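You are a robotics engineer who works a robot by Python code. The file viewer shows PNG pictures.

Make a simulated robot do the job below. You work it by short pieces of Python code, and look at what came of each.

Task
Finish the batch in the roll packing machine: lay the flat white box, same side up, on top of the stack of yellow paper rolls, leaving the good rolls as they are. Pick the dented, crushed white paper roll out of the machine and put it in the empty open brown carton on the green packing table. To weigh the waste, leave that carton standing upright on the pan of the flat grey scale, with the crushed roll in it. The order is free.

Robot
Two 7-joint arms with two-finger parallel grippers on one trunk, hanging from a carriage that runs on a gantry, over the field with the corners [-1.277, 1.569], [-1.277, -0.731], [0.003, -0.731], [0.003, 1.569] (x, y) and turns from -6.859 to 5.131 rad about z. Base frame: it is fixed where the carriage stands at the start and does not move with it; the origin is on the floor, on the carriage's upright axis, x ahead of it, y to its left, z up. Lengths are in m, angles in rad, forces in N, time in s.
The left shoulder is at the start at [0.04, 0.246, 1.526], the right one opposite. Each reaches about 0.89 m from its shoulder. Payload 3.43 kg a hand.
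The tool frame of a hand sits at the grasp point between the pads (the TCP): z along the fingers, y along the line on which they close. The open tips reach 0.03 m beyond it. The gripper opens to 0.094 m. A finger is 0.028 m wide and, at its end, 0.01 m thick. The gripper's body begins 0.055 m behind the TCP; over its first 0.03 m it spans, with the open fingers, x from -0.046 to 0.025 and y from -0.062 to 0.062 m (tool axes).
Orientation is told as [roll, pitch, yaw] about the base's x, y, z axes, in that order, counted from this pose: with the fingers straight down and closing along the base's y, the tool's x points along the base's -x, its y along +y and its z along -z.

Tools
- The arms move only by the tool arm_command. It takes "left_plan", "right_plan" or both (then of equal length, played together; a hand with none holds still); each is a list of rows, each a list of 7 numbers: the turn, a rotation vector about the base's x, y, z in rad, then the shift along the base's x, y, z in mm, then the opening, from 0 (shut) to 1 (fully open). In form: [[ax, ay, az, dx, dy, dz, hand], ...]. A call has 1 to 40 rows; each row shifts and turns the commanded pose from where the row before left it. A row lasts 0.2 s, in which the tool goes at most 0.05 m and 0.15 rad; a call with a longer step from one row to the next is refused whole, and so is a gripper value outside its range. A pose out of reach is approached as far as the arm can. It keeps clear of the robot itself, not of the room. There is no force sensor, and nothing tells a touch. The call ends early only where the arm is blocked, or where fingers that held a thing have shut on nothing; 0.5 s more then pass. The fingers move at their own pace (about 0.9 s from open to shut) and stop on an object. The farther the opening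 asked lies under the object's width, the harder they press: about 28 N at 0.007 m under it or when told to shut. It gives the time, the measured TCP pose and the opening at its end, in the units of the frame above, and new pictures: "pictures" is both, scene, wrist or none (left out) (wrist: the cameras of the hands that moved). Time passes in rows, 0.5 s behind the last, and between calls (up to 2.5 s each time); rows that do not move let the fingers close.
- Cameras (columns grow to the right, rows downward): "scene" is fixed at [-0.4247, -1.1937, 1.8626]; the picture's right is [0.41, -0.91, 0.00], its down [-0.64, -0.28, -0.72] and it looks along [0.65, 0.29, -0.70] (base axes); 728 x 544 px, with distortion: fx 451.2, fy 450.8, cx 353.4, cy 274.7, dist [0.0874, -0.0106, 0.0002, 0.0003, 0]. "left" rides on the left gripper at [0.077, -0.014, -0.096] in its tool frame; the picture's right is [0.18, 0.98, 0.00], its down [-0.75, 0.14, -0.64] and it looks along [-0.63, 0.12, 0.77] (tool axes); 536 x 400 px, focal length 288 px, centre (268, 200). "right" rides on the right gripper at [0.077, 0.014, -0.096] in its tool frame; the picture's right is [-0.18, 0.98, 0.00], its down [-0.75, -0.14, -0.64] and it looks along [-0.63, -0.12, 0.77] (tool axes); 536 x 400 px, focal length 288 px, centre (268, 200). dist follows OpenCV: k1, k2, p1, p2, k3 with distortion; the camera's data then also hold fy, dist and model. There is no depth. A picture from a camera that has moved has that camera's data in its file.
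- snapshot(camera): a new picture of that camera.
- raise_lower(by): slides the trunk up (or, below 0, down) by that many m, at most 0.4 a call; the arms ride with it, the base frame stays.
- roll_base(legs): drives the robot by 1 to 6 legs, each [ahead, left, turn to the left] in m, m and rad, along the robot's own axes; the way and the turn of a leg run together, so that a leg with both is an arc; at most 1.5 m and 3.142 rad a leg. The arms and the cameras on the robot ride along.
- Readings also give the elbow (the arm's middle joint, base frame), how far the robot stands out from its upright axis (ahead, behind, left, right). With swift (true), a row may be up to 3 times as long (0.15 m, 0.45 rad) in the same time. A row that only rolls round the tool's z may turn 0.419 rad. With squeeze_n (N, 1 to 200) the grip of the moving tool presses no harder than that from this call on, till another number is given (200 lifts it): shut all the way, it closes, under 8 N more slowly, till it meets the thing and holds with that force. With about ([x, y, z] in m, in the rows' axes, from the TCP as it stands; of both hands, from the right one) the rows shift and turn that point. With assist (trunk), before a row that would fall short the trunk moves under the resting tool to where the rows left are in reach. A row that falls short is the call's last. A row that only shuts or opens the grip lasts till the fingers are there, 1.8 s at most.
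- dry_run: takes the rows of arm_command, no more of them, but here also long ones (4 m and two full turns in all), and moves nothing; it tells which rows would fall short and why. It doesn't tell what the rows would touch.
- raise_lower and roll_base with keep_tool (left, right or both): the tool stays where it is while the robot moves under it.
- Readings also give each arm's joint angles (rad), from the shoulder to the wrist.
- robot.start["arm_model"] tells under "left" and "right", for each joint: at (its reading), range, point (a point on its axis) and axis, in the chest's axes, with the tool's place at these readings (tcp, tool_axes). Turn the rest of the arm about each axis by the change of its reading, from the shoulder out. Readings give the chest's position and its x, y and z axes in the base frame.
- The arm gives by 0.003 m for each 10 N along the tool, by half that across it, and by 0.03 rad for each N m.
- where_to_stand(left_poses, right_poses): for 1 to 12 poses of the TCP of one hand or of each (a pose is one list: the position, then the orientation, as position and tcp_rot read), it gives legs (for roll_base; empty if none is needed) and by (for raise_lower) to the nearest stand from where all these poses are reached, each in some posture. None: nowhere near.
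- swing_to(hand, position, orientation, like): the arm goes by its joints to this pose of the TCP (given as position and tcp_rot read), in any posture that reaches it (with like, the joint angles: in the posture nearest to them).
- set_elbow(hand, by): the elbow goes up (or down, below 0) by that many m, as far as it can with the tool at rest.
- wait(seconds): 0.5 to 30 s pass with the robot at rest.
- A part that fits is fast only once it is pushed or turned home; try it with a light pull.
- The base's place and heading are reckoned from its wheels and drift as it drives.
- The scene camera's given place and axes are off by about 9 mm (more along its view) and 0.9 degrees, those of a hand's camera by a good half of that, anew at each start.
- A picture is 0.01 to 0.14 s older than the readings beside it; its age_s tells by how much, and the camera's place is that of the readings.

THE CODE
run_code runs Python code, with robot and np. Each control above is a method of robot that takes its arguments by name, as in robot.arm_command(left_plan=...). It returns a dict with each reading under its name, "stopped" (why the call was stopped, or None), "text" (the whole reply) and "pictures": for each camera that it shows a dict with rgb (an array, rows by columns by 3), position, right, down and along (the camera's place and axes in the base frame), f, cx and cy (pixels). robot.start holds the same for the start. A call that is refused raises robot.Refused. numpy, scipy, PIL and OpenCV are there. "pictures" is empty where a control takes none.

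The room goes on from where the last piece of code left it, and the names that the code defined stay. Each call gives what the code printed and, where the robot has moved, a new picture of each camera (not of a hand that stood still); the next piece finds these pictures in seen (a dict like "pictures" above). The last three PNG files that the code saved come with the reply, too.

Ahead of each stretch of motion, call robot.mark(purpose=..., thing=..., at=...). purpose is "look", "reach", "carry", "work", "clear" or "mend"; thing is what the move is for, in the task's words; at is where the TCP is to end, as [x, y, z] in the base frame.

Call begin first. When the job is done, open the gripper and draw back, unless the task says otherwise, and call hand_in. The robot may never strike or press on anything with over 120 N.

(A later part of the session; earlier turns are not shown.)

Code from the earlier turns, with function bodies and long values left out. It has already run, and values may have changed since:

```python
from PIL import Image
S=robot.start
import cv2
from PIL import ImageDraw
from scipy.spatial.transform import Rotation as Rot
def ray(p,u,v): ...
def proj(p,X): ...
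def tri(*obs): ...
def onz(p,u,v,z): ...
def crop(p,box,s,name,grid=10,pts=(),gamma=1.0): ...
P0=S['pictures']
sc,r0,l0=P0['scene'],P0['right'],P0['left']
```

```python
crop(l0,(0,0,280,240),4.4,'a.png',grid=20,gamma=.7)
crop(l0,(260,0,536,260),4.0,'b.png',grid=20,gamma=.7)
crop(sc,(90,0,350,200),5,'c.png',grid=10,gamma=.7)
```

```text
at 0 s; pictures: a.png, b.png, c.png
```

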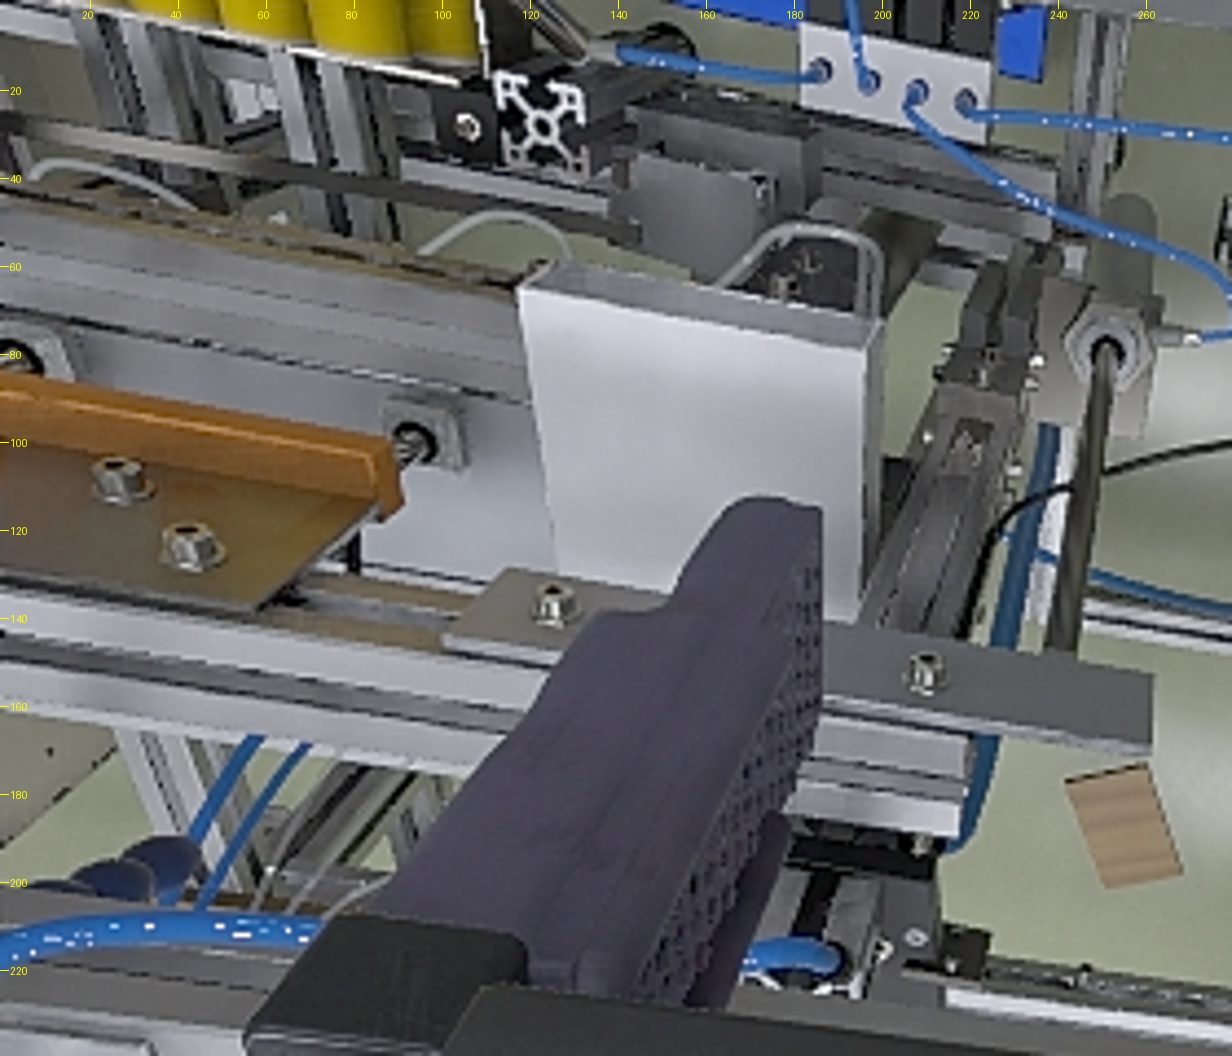

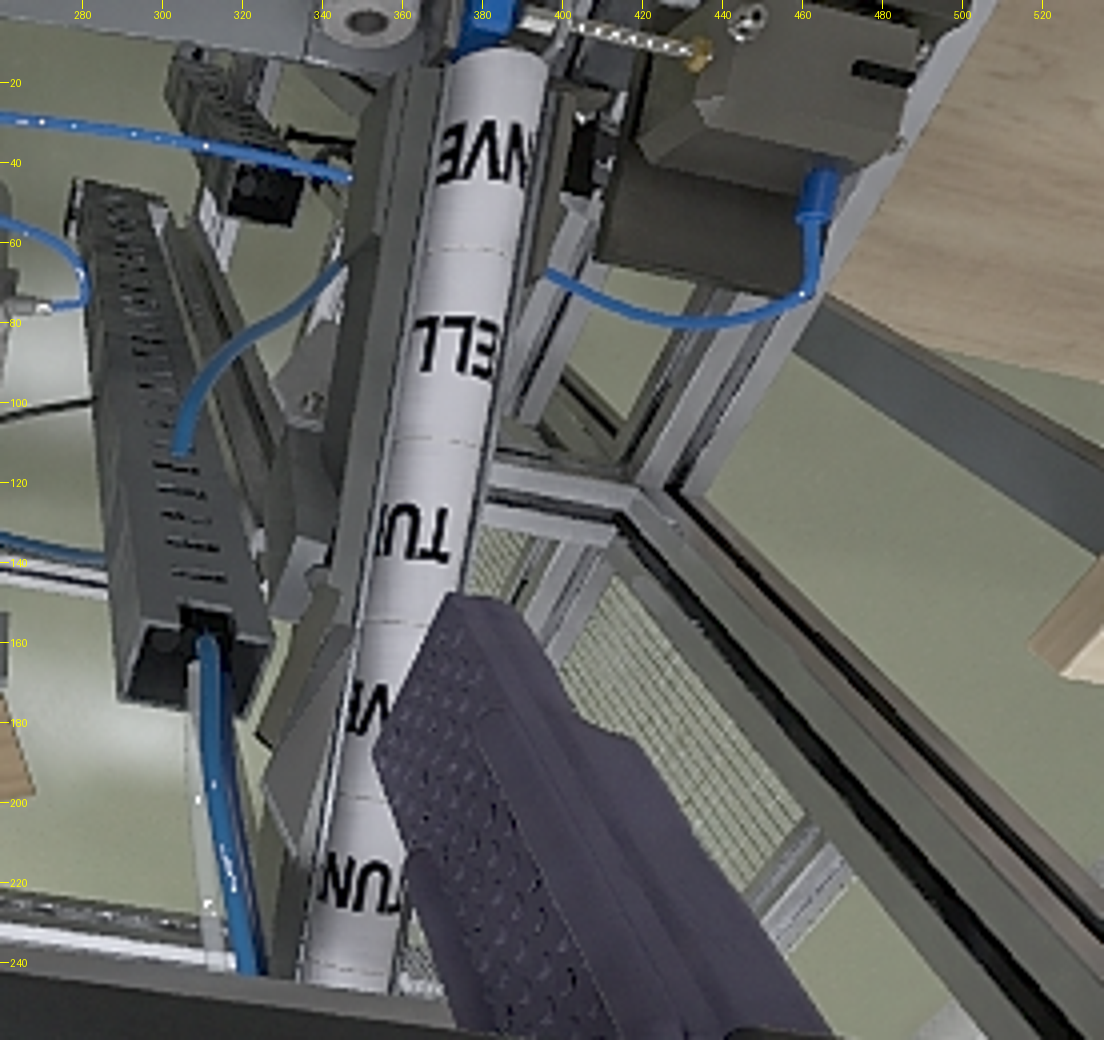

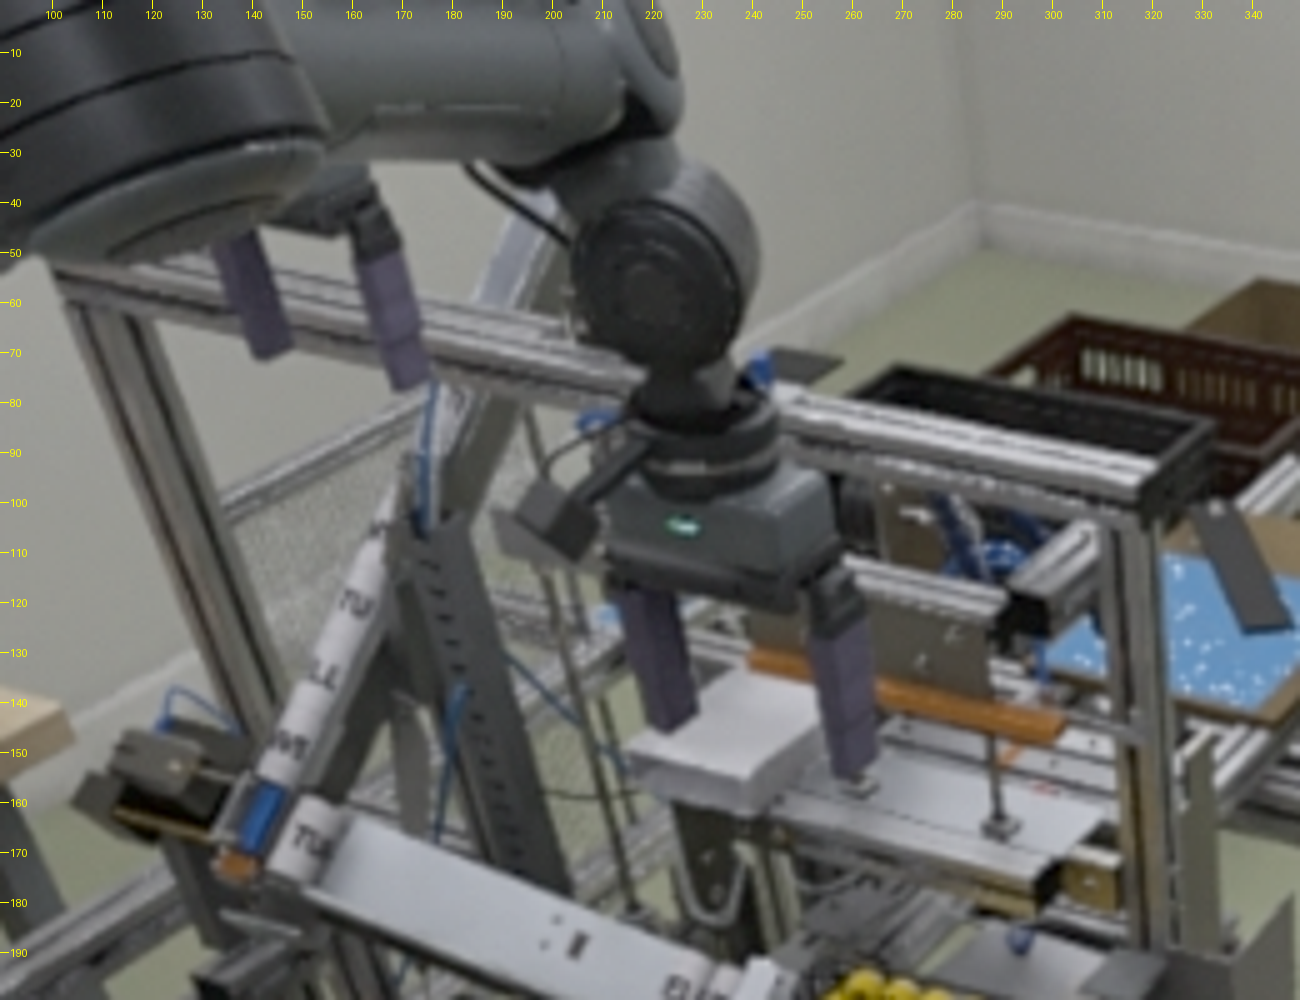

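```python
def patches(items,name,R=10,s=8,cols=7,gamma=.75):
    W=(2*R+1)*s; rows=(len(items)+cols-1)//cols
    M=Image.new('RGB',(cols*(W+4),rows*(W+4)))
    for i,(lab,p,u,v) in enumerate(items):
        A=np.array([[1/s,0,u-(W/2-.5)/s],[0,1/s,v-(W/2-.5)/s]])
        a=cv2.warpAffine(p['rgb'],A,(W,W),flags=cv2.INTER_CUBIC|cv2.WARP_INVERSE_MAP)
        a=(255*(a/255.)**gamma).astype(np.uint8)
        im=Image.fromarray(a);d=ImageDraw.Draw(im);c=W/2-.5
        for a_,b_ in(((-14,0),(-5,0)),((5,0),(14,0)),((0,-14),(0,-5)),((0,5),(0,14))):
            d.line([(c+a_[0],c+a_[1]),(c+b_[0],c+b_[1])],fill=(255,0,0))
        d.text((2,2),lab,fill=(0,255,0))
        M.paste(im,((i%cols)*(W+4),(i//cols)*(W+4)))
    M.save(name)
IM={'s':sc,'r0':r0,'l0':l0}
C={
'roll':{'s':(305.2,232.3),'r0':(261.2,136.7)},
'bRT':{'s':(238.5,155),'r0':(457.5,210.5),'l0':(117.5,65)},
'bLT':{'s':(214.5,149),'r0':(520.5,203),'l0':(196,79)},
'bRB':{'s':(240,162.5),'r0':(450,199),'l0':(125,59)},
'bLB':{'s':(216.5,156.5),'r0':(509,192.3),'l0':(200,72)},
'k1':{'s':(417.5,294),'r0':(95,139.5)},
'k2':{'s':(480,313.5),'r0':(22,152.7)},
'k3':{'s':(494,273.5),'r0':(71,210.7)},
'k4':{'s':(436.5,257),'r0':(134,200.5)},
'sens':{'s':(205,188.5),'r0':(497,120.5)},
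'sc1':{'s':(198.3,188.3),'r0':(512.3,113)},
'sc2':{'s':(200.8,183.4),'r0':(512,125)},
'knob':{'s':(293.5,187.3),'r0':(321.3,214)},
'nutR':{'s':(289.4,163.7),'r0':(355,236)},
'nutL':{'s':(261.3,156),'l0':(93.5,100)},
'red':{'s':(298.5,157.2),'r0':(359,252.3)},
'brass':{'s':(307.5,176),'r0':(316,228.5)},
'cyl':{'s':(216.2,181.5),'r0':(494,161),'l0':(251,78.5)},
'led':{'s':(173,223.5),'r0':(535,48)},
'pR':{'s':(272.5,234.3),'r0':(305.5,99.5)},
'orL':{'s':(239,130),'l0':(85,101)},
'wd':{'s':(104.5,146),'l0':(524,169)},
'gold':{'s':(125,153),'l0':(434,13)},
}
items=[(k+' '+c,IM[c],*uv) for k,o in C.items() for c,uv in o.items()]
patches(items[:28],'a.png');patches(items[28:],'b.png')
def Rtool(rpy): return Rot.from_euler('xyz',rpy).as_matrix()@np.diag([-1,1,-1.])
def tips(pos,rpy,w):
    R=Rtool(rpy);return [np.array(pos)+R@np.array([x,sy*(w/2+t),.03]) for sy in(-1,1) for t in(0,.01) for x in(-.014,.014)]
pts=tips(S['left_position'],S['left_tcp_rot'],.094)+tips(S['right_position'],S['right_tcp_rot'],.094)
crop(sc,(120,30,280,170),7,'c.png',pts=pts,gamma=.7)
print([proj(r0,X).round(1) for X in pts[8:]]);print([proj(l0,X).round(1) for X in pts[:8]])
```

```text
[array([190.2, 194.5]), array([170.2, 151.5]), array([173.3, 197. ]), array([151.4, 154.7]), array([361.9, 168.6]), array([363.3, 118.5]), array([381.7, 165.6]), array([385.8, 114.7])]
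[array([174.3, 166.4]), array([173.1, 116. ]), array([154.5, 163.4]), array([150.6, 112.1]), array([346. , 192.7]), array([366.2, 149.5]), array([362.9, 195.3]), array([384.9, 152.7])]
at 0 s; pictures: a.png, b.png, c.png
```

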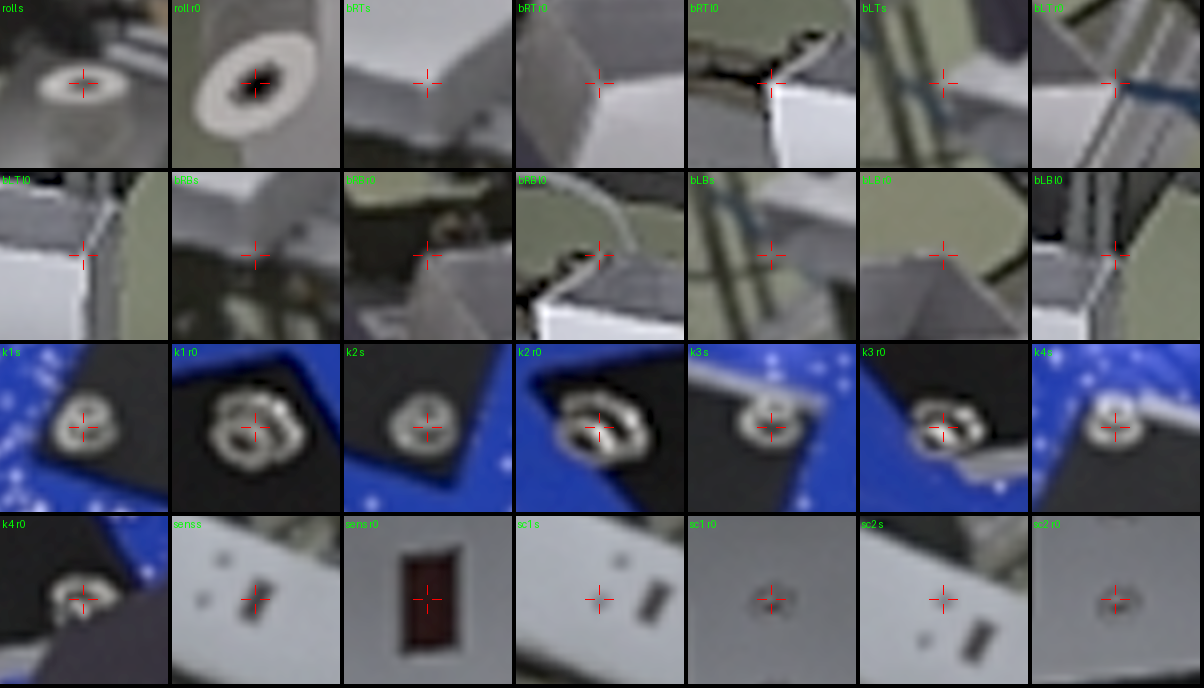

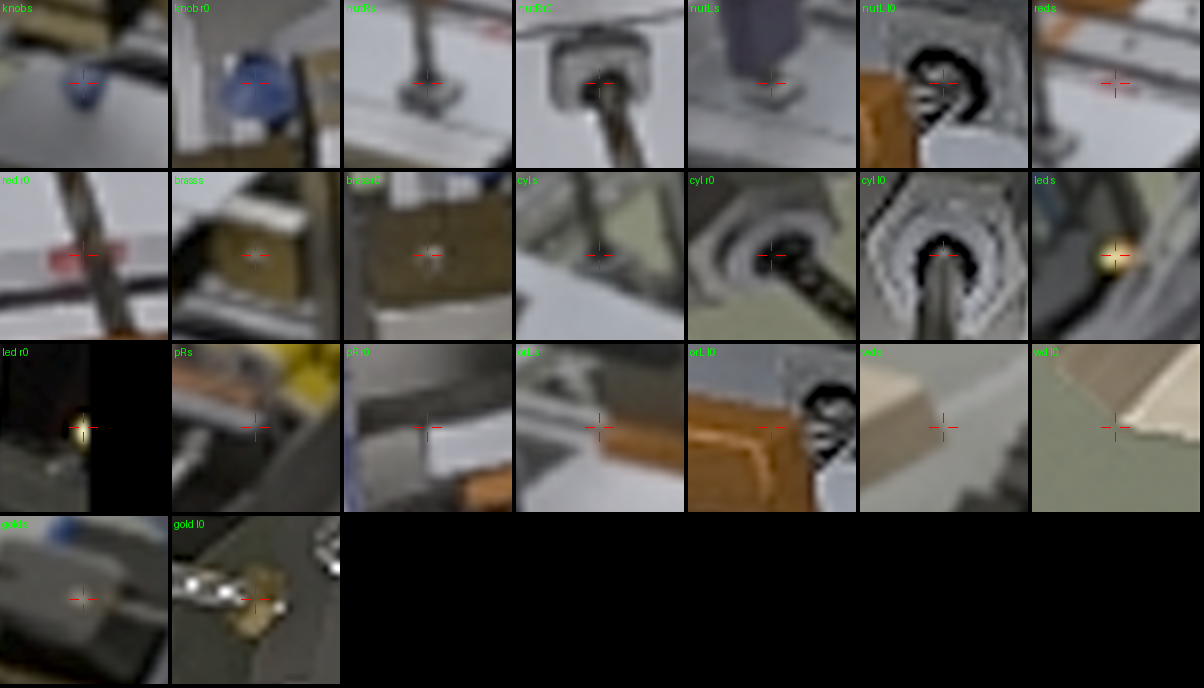

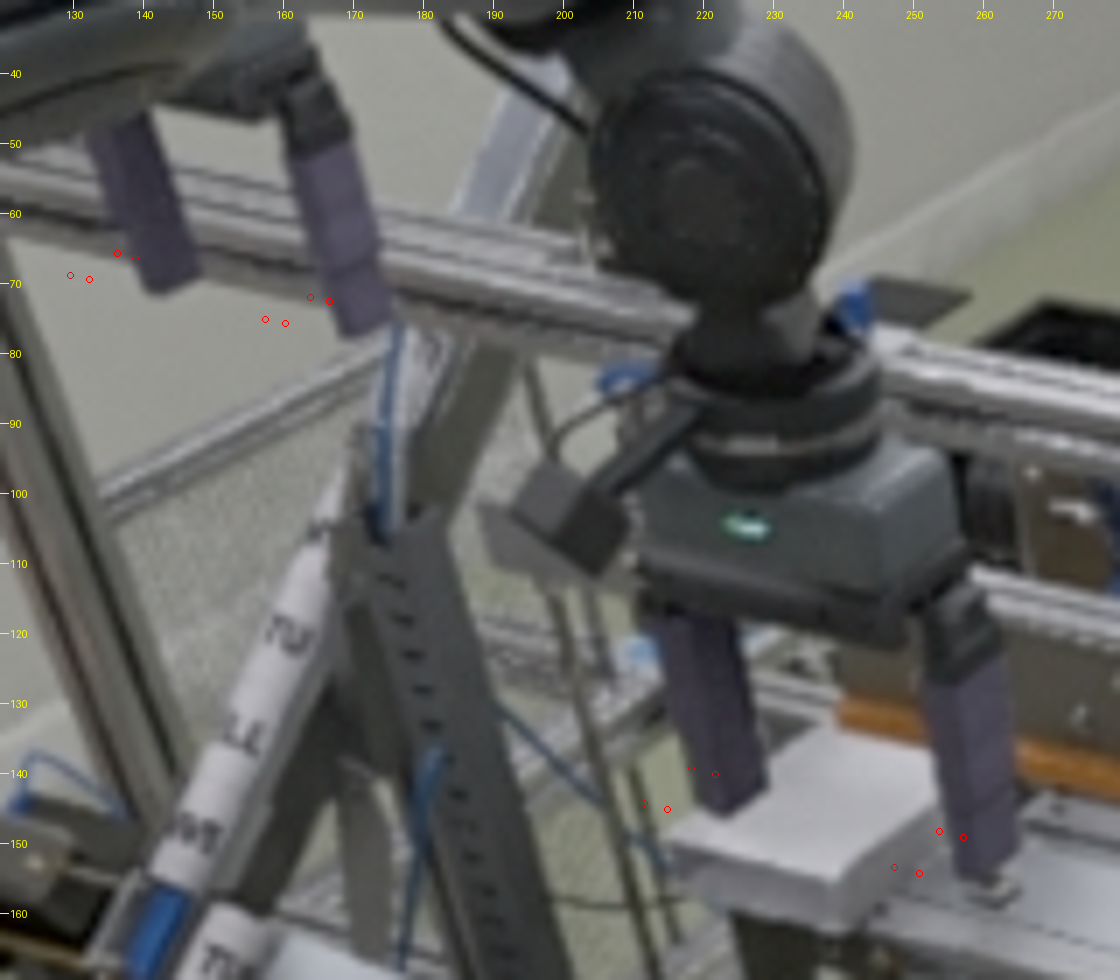

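```python
from scipy.optimize import least_squares
C['bRT']['s']=(238.3,154.8); C['bLB']['s']=(217.3,156.7);C['bRB']['s']=(239.7,162.3);C['bLB']['r0']=(509.3,192.2)
C['cyl']['l0']=(251.3,79.5);C['nutR']['r0']=(355.2,237);C['gold']['s']=(125.8,153.3);C['led']['r0']=(536,48.3)
for k in('orL','wd'):C.pop(k)
C['led2']={};C.pop('led2')
# views: name -> (picture, camera id)
V={'s':(sc,'s'),'r0':(r0,'r'),'l0':(l0,'l')}
def corr(p,e):
    M=np.array([p['right'],p['down'],p['along']],float).T
    U,_,Vt=np.linalg.svd(M);M=U@Vt
    q=dict(p);q['position']=np.array(p['position'])+M@e[:3]
    M2=M@Rot.from_rotvec(e[3:]).as_matrix()
    q['right'],q['down'],q['along']=M2.T
    return q
LP=(np.array(S['left_position']),Rtool(S['left_tcp_rot']));RP=(np.array(S['right_position']),Rtool(S['right_tcp_rot']))
# (view, pose, sx, y, uv)
F=[('s',LP,1,.047,(142.3,71.8)),('s',LP,-1,.047,(148,68.6)),('s',LP,1,-.057,(170,78.2)),('s',LP,1,-.047,(167.5,77.5)),
('s',RP,1,.047,(223.3,146.2)),('s',RP,-1,.047,(229.3,141.3)),('s',RP,1,-.047,(256,154.7)),('s',RP,-1,-.057,(265.3,150.3)),
('r0',RP,1,-.047,(175.5,164.3)),('r0',RP,-1,-.047,(193,202)),('r0',RP,1,.047,(357.7,133.8)),('r0',RP,-1,.047,(358,178)),
('l0',LP,1,-.047,(186.3,114.8)),('l0',LP,1,.047,(372,147.7)),('l0',LP,-1,.047,(352.7,188))]
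def BA(verbose=True,extra=None):
    keys=list(C)
    X0=np.array([tri(*[(V[c][0],*uv) for c,uv in C[k].items()])[0] for k in keys])
    def un(x):
        E={'s':x[:6],'r':x[6:12],'l':x[12:18]}
        return E,{n:corr(p,E[c]) for n,(p,c) in V.items()},x[18],x[19],x[20:].reshape(-1,3)
    def res(x):
        E,Q,hw,tz,X=un(x);r=[]
        r+=list(E['s']/np.array([.006,.006,.01,.01,.01,.01]))
        for c in'rl': r+=list(E[c]/np.array([.0035,.0035,.005,.006,.006,.006]))
        r+=[(hw-.013)/.001,(tz-.03)/.001]
        for k,Xk in zip(keys,X):
            for c,uv in C[k].items(): r+=list((proj(Q[c],Xk)-uv)/.6)
        for c,(pos,R),sx,y,uv in F:
            r+=list((proj(Q[c],pos+R@np.array([sx*hw,y,tz]))-uv)/(0.8 if c=='s' else 1.5))
        return np.array(r)
    o=least_squares(res,np.r_[np.zeros(18),.013,.03,X0.ravel()],loss='soft_l1',f_scale=2,x_scale=.01)
    E,Q,hw,tz,X=un(o.x)
    if verbose:
        print({k:v.round(4) for k,v in E.items()},hw,tz,o.cost)
        for k,Xk in zip(keys,X): print(k,Xk.round(4),{c:(proj(Q[c],Xk)-uv).round(1).tolist() for c,uv in C[k].items()})
        print([(proj(Q[c],pos+R@np.array([sx*hw,y,tz]))-uv).round(1).tolist() for c,(pos,R),sx,y,uv in F])
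    return E,Q,dict(zip(keys,X))
E,Q,X=BA()
```

```text
{'s': array([-0.0052,  0.0003, -0.0045,  0.0012, -0.011 , -0.0026]), 'r': array([-0.0006, -0.005 , -0.0069, -0.0007,  0.0037, -0.0011]), 'l': array([-0.0051,  0.002 , -0.0043, -0.0011,  0.0022,  0.0024])} 0.013278747295878298 0.030211083305246286 47.39600192093724
roll [ 0.5707 -0.5495  0.9166] {'s': [-0.1, 0.1], 'r0': [-0.0, 0.1]}
bRT [ 0.7012 -0.2253  1.0556] {'s': [-0.2, 0.6], 'r0': [0.1, 0.2], 'l0': [-0.1, 0.1]}
bLT [ 0.6999 -0.126   1.0573] {'s': [-0.4, -0.1], 'r0': [-0.0, -0.3], 'l0': [-0.2, 0.2]}
bRB [ 0.7004 -0.2255  1.028 ] {'s': [-0.2, 0.3], 'r0': [-0.2, 1.1], 'l0': [0.3, -0.4]}
bLB [ 0.6998 -0.1261  1.0277] {'s': [-1.3, -0.1], 'r0': [-0.2, -0.3], 'l0': [-0.2, 0.3]}
k1 [ 0.5628 -0.9566  0.8027] {'s': [0.0, -0.0], 'r0': [0.0, -0.0]}
k2 [ 0.5639 -1.1567  0.8013] {'s': [-0.1, 0.1], 'r0': [-0.0, 0.1]}
k3 [ 0.7621 -1.1577  0.7992] {'s': [0.1, -0.1], 'r0': [0.0, -0.1]}
k4 [ 0.7607 -0.9585  0.7998] {'s': [-0.2, 0.3], 'r0': [-0.0, 0.3]}
sens [ 0.5905 -0.1422  0.9635] {'s': [-0.1, 0.0], 'r0': [-0.0, 0.0]}
sc1 [ 0.5799 -0.1226  0.9653] {'s': [-0.1, -0.0], 'r0': [-0.0, 0.0]}
sc2 [ 0.596  -0.1243  0.9763] {'s': [-0.0, -0.0], 'r0': [-0.0, 0.0]}
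knob [ 0.6879 -0.4561  1.0295] {'s': [1.3, -8.2], 'r0': [0.2, -1.1]}
nutR [ 0.7597 -0.3947  1.035 ] {'s': [0.2, -0.3], 'r0': [0.0, -0.2]}
nutL [ 0.7651 -0.2758  1.0335] {'s': [0.2, -0.2], 'l0': [0.1, -0.1]}
red [ 0.8424 -0.3799  1.0102] {'s': [-0.3, 0.6], 'r0': [-0.0, 0.4]}
brass [ 0.7501 -0.4683  1.0084] {'s': [-0.1, 0.2], 'r0': [-0.0, 0.1]}
cyl [ 0.7435 -0.0539  0.8786] {'s': [0.0, 0.3], 'r0': [0.2, -0.1], 'l0': [-0.2, 0.2]}
led [0.545  0.0175 0.7883] {'s': [0.9, 0.2], 'r0': [0.3, -0.1]}
pR [ 0.5125 -0.4576  0.9196] {'s': [-0.5, 0.3], 'r0': [-0.1, 0.3]}
gold [0.5754 0.1529 1.0351] {'s': [2.1, 0.0], 'l0': [0.3, -0.1]}
[[-0.2, -0.3], [0.2, -0.0], [-0.4, -0.5], [-0.6, -0.4], [0.4, 0.1], [0.7, 0.3], [-0.3, -0.2], [-0.2, 0.1], [-0.2, -0.5], [-0.1, -0.2], [0.8, 0.1], [-0.4, -0.2], [-0.2, 0.5], [-0.3, -0.3], [-0.2, -0.4]]
at 0 s; pictures: none, as the robot has not moved
```

```python
C.pop('knob');C.pop('gold')
E,Q,X=BA(False)
print({k:v.round(4) for k,v in X.items()})
s_,r_,l_=Q['s'],Q['r0'],Q['l0']
print('near row holes')
for a,b in(((272,226.3),(315.3,113.8)),((265,224),(331.7,110.8)),((257,221.7),(348.7,108.3)),((249.5,219.5),(365.3,105.3)),((242.5,217),(382.7,102))): print(tri((s_,*a),(r_,*b)))
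print('far row holes')
for a,b in(((284.5,214),(318.3,151.2)),((277,212),(333.7,148.8)),((270,209.8),(349,146.3))): print(tri((s_,*a),(r_,*b)))
print('chute stop',tri((s_,238,209.5),(r_,401.7,113)),tri((s_,244.5,192),(r_,402.5,150.5)))
print('ledge right front',tri((s_,296.5,175.5),(r_,328,219.5)))
for z in(1.025,1.028):
  print('ledge l0',[onz(l_,*uv,z) for uv in((0,44),(115,66),(0,55),(117,77),(20,72),(120,92),(80,125),(110,131))])
  print('ledge s',[onz(s_,*uv,z) for uv in((296.5,175.5),(244,161.5),(300,171),(310,163.5))])
print('box far',onz(s_,236.5,133.5,1.057),onz(l_,194,140,1.057),onz(l_,126.3,129.5,1.057),onz(r_,492,257.5,1.057))
print('orange L',tri((s_,239,130.5),(l_,84,104)))
print('upright',tri((s_,317,190),(r_,298,217)))
print('profile end',tri((s_,340,217),(r_,238,190)),tri((s_,336.5,221),(r_,234.5,178.5)))
print('plate screw',tri((s_,297.3,255.7),(r_,256.3,97)))
print('guide R',tri((s_,255,242.5),(r_,324,68)))
print('diamond',tri((s_,293.5,282),(r_,216,40)),tri((s_,292,271.5),(r_,240.5,62)),tri((s_,271,272.5),(r_,263.3,32)))
crop(sc,(405,400,575,530),7,'a.png',gamma=.7)
crop(sc,(285,365,415,495),8,'b.png',gamma=.7)
crop(sc,(0,180,400,544),3,'c.png',grid=20,gamma=.55)
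```

```text
{'roll': array([ 0.5706, -0.5488,  0.917 ]), 'bRT': array([ 0.7006, -0.2252,  1.0568]), 'bLT': array([ 0.6993, -0.1262,  1.0587]), 'bRB': array([ 0.6997, -0.2255,  1.0293]), 'bLB': array([ 0.6992, -0.1264,  1.0293]), 'k1': array([ 0.5625, -0.9553,  0.8029]), 'k2': array([ 0.5635, -1.1552,  0.8012]), 'k3': array([ 0.7613, -1.156 ,  0.7994]), 'k4': array([ 0.76  , -0.9571,  0.8002]), 'sens': array([ 0.5912, -0.1408,  0.9633]), 'sc1': array([ 0.5806, -0.121 ,  0.965 ]), 'sc2': array([ 0.5969, -0.1228,  0.9759]), 'nutR': array([ 0.759 , -0.3944,  1.036 ]), 'nutL': array([ 0.7641, -0.2758,  1.0347]), 'red': array([ 0.8412, -0.3797,  1.0116]), 'brass': array([ 0.7494, -0.4679,  1.0092]), 'cyl': array([ 0.7424, -0.0547,  0.8813]), 'led': array([0.5456, 0.0194, 0.788 ]), 'pR': array([ 0.5125, -0.4569,  0.9199])}
near row holes
(array([ 0.5369, -0.443 ,  0.9319]), [0.0005, 0.0005])
(array([ 0.5377, -0.4143,  0.9313]), [0.0014, 0.0014])
(array([ 0.5375, -0.384 ,  0.9319]), [0.0005, 0.0005])
(array([ 0.5368, -0.3553,  0.9327]), [0.0002, 0.0002])
(array([ 0.5364, -0.3267,  0.9342]), [0.0012, 0.0012])
far row holes
(array([ 0.6172, -0.4427,  0.928 ]), [0.0004, 0.0004])
(array([ 0.6179, -0.4123,  0.9267]), [0.0002, 0.0002])
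(array([ 0.6188, -0.3827,  0.9262]), [0.0009, 0.0009])
chute stop (array([ 0.56  , -0.294 ,  0.9399]), [0.0008, 0.0008]) (array([ 0.6052, -0.3024,  0.9865]), [0.0016, 0.0016])
ledge right front (array([ 0.7157, -0.4441,  1.0232]), [0.0013, 0.0013])
ledge l0 [array([ 0.7129, -0.3875,  1.025 ]), array([ 0.7136, -0.2425,  1.025 ]), array([ 0.7274, -0.3929,  1.025 ]), array([ 0.7284, -0.2419,  1.025 ]), array([ 0.7461, -0.3743,  1.025 ]), array([ 0.7495, -0.2408,  1.025 ]), array([ 0.8149, -0.31  ,  1.025 ]), array([ 0.817 , -0.2652,  1.025 ])]
ledge s [array([ 0.7153, -0.4454,  1.025 ]), array([ 0.7175, -0.2307,  1.025 ]), array([ 0.7453, -0.4422,  1.025 ]), array([ 0.8032, -0.4502,  1.025 ])]
ledge l0 [array([ 0.7118, -0.3852,  1.028 ]), array([ 0.7126, -0.2412,  1.028 ]), array([ 0.7263, -0.3905,  1.028 ]), array([ 0.7272, -0.2406,  1.028 ]), array([ 0.7448, -0.372 ,  1.028 ]), array([ 0.7482, -0.2394,  1.028 ]), array([ 0.8131, -0.3082,  1.028 ]), array([ 0.8152, -0.2638,  1.028 ])]
ledge s [array([ 0.7112, -0.4481,  1.028 ]), array([ 0.7134, -0.2342,  1.028 ]), array([ 0.7411, -0.4449,  1.028 ]), array([ 0.7988, -0.4528,  1.028 ])]
box far [ 0.8292 -0.1292  1.057 ] [ 0.7901 -0.1271  1.057 ] [ 0.791  -0.2254  1.057 ] [ 0.849  -0.1267  1.057 ]
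orange L (array([ 0.7215, -0.2324,  1.1386]), [0.001, 0.001])
upright (array([ 0.7529, -0.5013,  0.9613]), [0.0021, 0.0021])
profile end (array([ 0.6832, -0.6234,  0.9261]), [0.0002, 0.0002]) (array([ 0.6525, -0.6236,  0.9284]), [0.002, 0.002])
plate screw (array([ 0.5118, -0.5472,  0.8608]), [0.0011, 0.0011])
guide R (array([ 0.4682, -0.4188,  0.9069]), [0.0011, 0.0011])
diamond (array([ 0.4016, -0.5962,  0.8576]), [0.0011, 0.0011]) (array([ 0.4462, -0.5637,  0.8514]), [0.0008, 0.0008]) (array([ 0.4042, -0.5122,  0.8632]), [0.0005, 0.0005])
at 0 s; pictures: a.png, b.png, c.png
```

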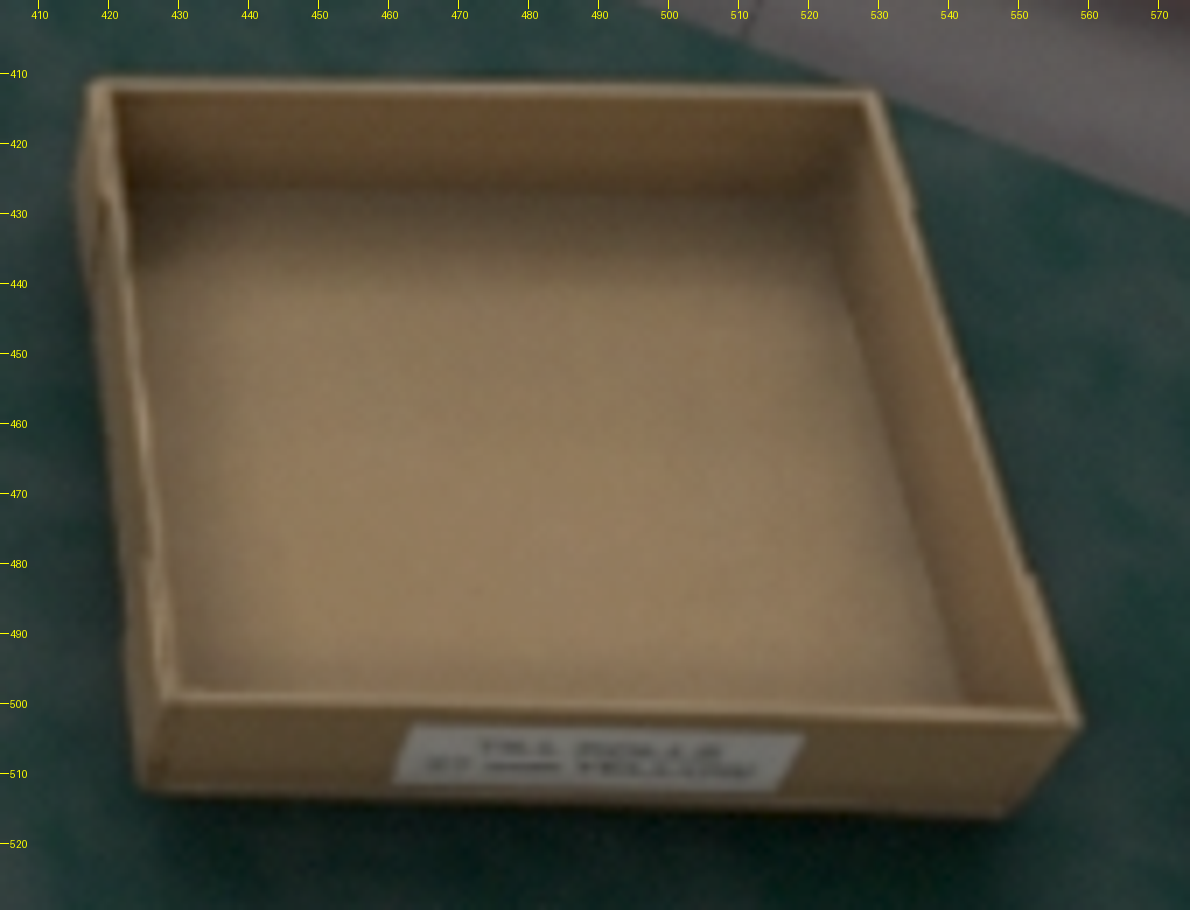

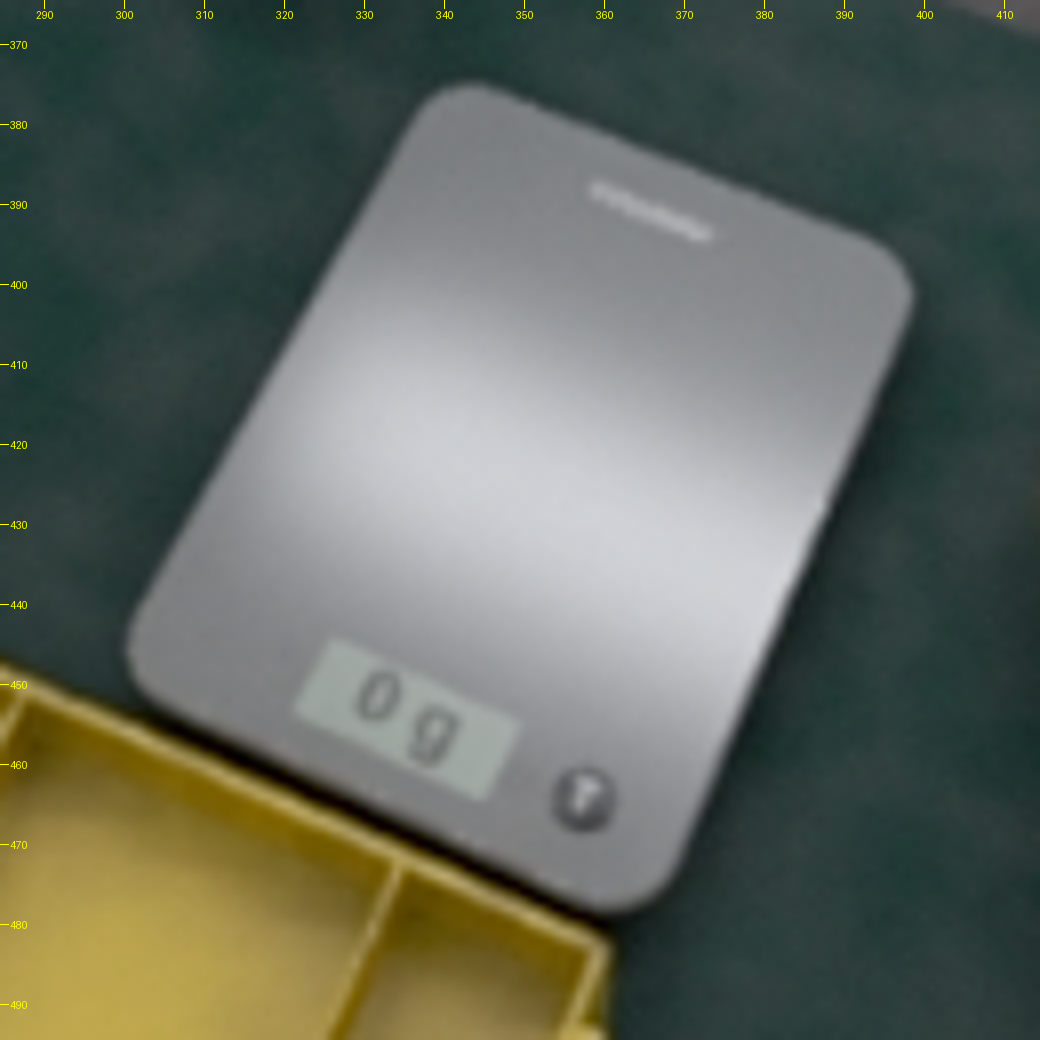

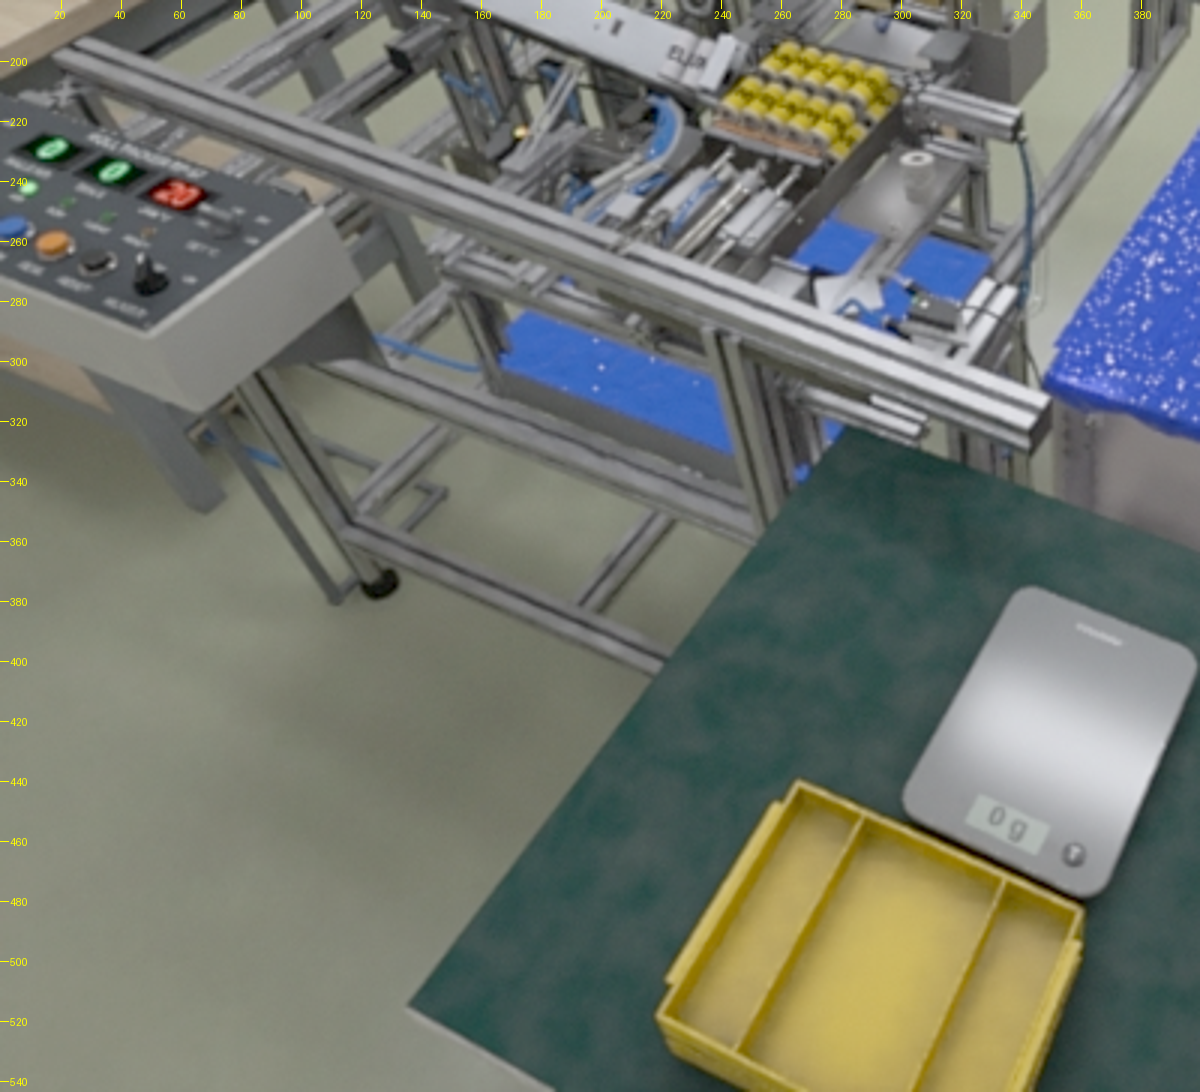

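```python
for zt in(.72,.76,.80,.85):
    print('table z',zt,'corners',onz(s_,136,514.5,zt),onz(s_,283,322,zt),onz(s_,727,488,zt))
    b1,b2=onz(s_,424.7,512.5,zt),onz(s_,547.5,516.3,zt)
    # height from vertical edges
    hs=[]
    for b,t in((b1,(427.7,499.7)),(b2,(559,502.8))):
        zz=np.linspace(zt,zt+.12,241);d=[np.linalg.norm(proj(s_,[b[0],b[1],z])-t) for z in zz];hs.append((round(zz[np.argmin(d)]-zt,4),round(min(d),2)))
    h=np.mean([a for a,_ in hs])
    c=[onz(s_,*uv,zt+h) for uv in((427.7,499.7),(559,502.8),(529.7,412.3),(417.3,410.7))]
    print(' carton',hs,c,[round(np.linalg.norm(c[i]-c[i-1]),3) for i in range(4)])
    c=[onz(s_,*uv,zt+.018) for uv in((297.5,449.5),(365.7,482),(401,396.5),(340.3,372.7))]
    print(' scale',c,[round(np.linalg.norm(c[i]-c[i-1]),3) for i in range(4)],'btn',onz(s_,357.3,464.3,zt+.018))
    print(' tray',[onz(s_,*uv,zt+.05) for uv in((265.5,439.5),(361,482))])
def onx(p,u,v,x):
    o,d=ray(p,u,v);return (o+d*(x-o[0])/d[0]).round(4)
def ony(p,u,v,y):
    o,d=ray(p,u,v);return (o+d*(y-o[1])/d[1]).round(4)
print('orange R',tri((s_,300,148.3),(r_,323.5,267)))
print('orange L bottom', tri((s_,239.5,133.5),(l_,88,99.3)),'top',tri((s_,239,130.7),(l_,84,103.5)))
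print('grey plate L', tri((s_,190.5,110.5),(l_,261.5,153)),tri((s_,188,101.5),(l_,261,168)))
for x in(.70,.72,.75,.78):print('top beam',x,onx(s_,317,95.5,x),onx(s_,317,103,x),onx(s_,100,53,x),onx(s_,102,60,x))
for z in(.85,.9,.95):print('front rail',z,onz(s_,342,322,z),onz(s_,349,312,z),onz(s_,18,197,z))
```

```text
table z 0.72 corners [-0.2885 -0.5675  0.72  ] [ 0.339  -0.5761  0.72  ] [ 0.3442 -1.7856  0.72  ]
 carton [(np.float64(0.076), np.float64(0.32)), (np.float64(0.084), np.float64(0.83))] [array([-0.017 , -1.1737,  0.8   ]), array([ 0.0996, -1.4303,  0.8   ]), array([ 0.2905, -1.3428,  0.8   ]), array([ 0.1745, -1.086 ,  0.8   ])] [np.float64(0.211), np.float64(0.282), np.float64(0.21), np.float64(0.282)]
 scale [array([-0.0172, -0.8375,  0.738 ]), array([-0.0179, -1.0263,  0.738 ]), array([ 0.2314, -1.0252,  0.738 ]), array([ 0.2307, -0.8378,  0.738 ])] [np.float64(0.248), np.float64(0.189), np.float64(0.249), np.float64(0.187)] btn [ 0.0116 -0.9909  0.738 ]
 tray [array([-0.0393, -0.7617,  0.77  ]), array([-0.0341, -1.021 ,  0.77  ])]
table z 0.76 corners [-0.2934 -0.5893  0.76  ] [ 0.3122 -0.5976  0.76  ] [ 0.3172 -1.7648  0.76  ]
 carton [(np.float64(0.073), np.float64(0.31)), (np.float64(0.081), np.float64(0.86))] [array([-0.0313, -1.1743,  0.837 ]), array([ 0.0812, -1.422 ,  0.837 ]), array([ 0.2655, -1.3376,  0.837 ]), array([ 0.1535, -1.0897,  0.837 ])] [np.float64(0.203), np.float64(0.272), np.float64(0.203), np.float64(0.272)]
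 scale [array([-0.0318, -0.8501,  0.778 ]), array([-0.0325, -1.0322,  0.778 ]), array([ 0.2079, -1.0311,  0.778 ]), array([ 0.2073, -0.8503,  0.778 ])] [np.float64(0.239), np.float64(0.182), np.float64(0.24), np.float64(0.181)] btn [-0.004 -0.998  0.778]
 tray [array([-0.0536, -0.7774,  0.81  ]), array([-0.0485, -1.0273,  0.81  ])]
table z 0.8 corners [-0.2983 -0.6112  0.8   ] [ 0.2853 -0.6192  0.8   ] [ 0.2902 -1.7441  0.8   ]
 carton [(np.float64(0.0705), np.float64(0.3)), (np.float64(0.078), np.float64(0.83))] [array([-0.0458, -1.175 ,  0.8742]), array([ 0.0627, -1.4136,  0.8742]), array([ 0.2403, -1.3323,  0.8743]), array([ 0.1324, -1.0934,  0.8742])] [np.float64(0.196), np.float64(0.262), np.float64(0.195), np.float64(0.262)]
 scale [array([-0.0464, -0.8627,  0.818 ]), array([-0.047, -1.038,  0.818]), array([ 0.1845, -1.037 ,  0.818 ]), array([ 0.1839, -0.8629,  0.818 ])] [np.float64(0.23), np.float64(0.175), np.float64(0.232), np.float64(0.174)] btn [-0.0197 -1.0052  0.818 ]
 tray [array([-0.0678, -0.7931,  0.85  ]), array([-0.0629, -1.0335,  0.85  ])]
table z 0.85 corners [-0.3044 -0.6385  0.85  ] [ 0.2518 -0.6461  0.85  ] [ 0.2564 -1.7181  0.85  ]
 carton [(np.float64(0.0675), np.float64(0.32)), (np.float64(0.0745), np.float64(0.88))] [array([-0.0638, -1.1758,  0.921 ]), array([ 0.0395, -1.4032,  0.921 ]), array([ 0.2087, -1.3256,  0.921 ]), array([ 0.1059, -1.0981,  0.921 ])] [np.float64(0.187), np.float64(0.25), np.float64(0.186), np.float64(0.25)]
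 scale [array([-0.0647, -0.8784,  0.868 ]), array([-0.0653, -1.0454,  0.868 ]), array([ 0.1552, -1.0444,  0.868 ]), array([ 0.1546, -0.8786,  0.868 ])] [np.float64(0.219), np.float64(0.167), np.float64(0.221), np.float64(0.166)] btn [-0.0392 -1.0141  0.868 ]
 tray [array([-0.0856, -0.8128,  0.9   ]), array([-0.081 , -1.0413,  0.9   ])]
orange R (array([ 0.7178, -0.4688,  1.1298]), [0.0004, 0.0004])
orange L bottom (array([ 0.7203, -0.2328,  1.1284]), [0.0011, 0.0011]) top (array([ 0.7212, -0.2326,  1.1381]), [0.001, 0.001])
grey plate L (array([ 0.7321, -0.0323,  1.1635]), [0.0009, 0.0009]) (array([ 0.7321, -0.0324,  1.1944]), [0.001, 0.001])
top beam 0.7 [ 0.7    -0.5552  1.3215] [ 0.7    -0.5535  1.2999] [0.7    0.2548 1.311 ] [0.7    0.2586 1.2889]
top beam 0.72 [ 0.72   -0.5439  1.3119] [ 0.72   -0.5422  1.2899] [0.72   0.2805 1.3012] [0.72   0.2843 1.2787]
top beam 0.75 [ 0.75   -0.527   1.2975] [ 0.75   -0.5253  1.2749] [0.75   0.3189 1.2865] [0.75   0.3229 1.2634]
top beam 0.78 [ 0.78   -0.5101  1.2831] [ 0.78   -0.5083  1.2599] [0.78   0.3574 1.2718] [0.78   0.3615 1.2481]
front rail 0.85 [ 0.3219 -0.8025  0.85  ] [ 0.365  -0.8048  0.85  ] [0.3792 0.5735 0.85  ]
front rail 0.9 [ 0.2849 -0.8217  0.9   ] [ 0.3259 -0.8239  0.9   ] [0.3394 0.4864 0.9   ]
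front rail 0.95 [ 0.2479 -0.8409  0.95  ] [ 0.2868 -0.843   0.95  ] [0.2996 0.3994 0.95  ]
at 0 s; pictures: none, as the robot has not moved
```

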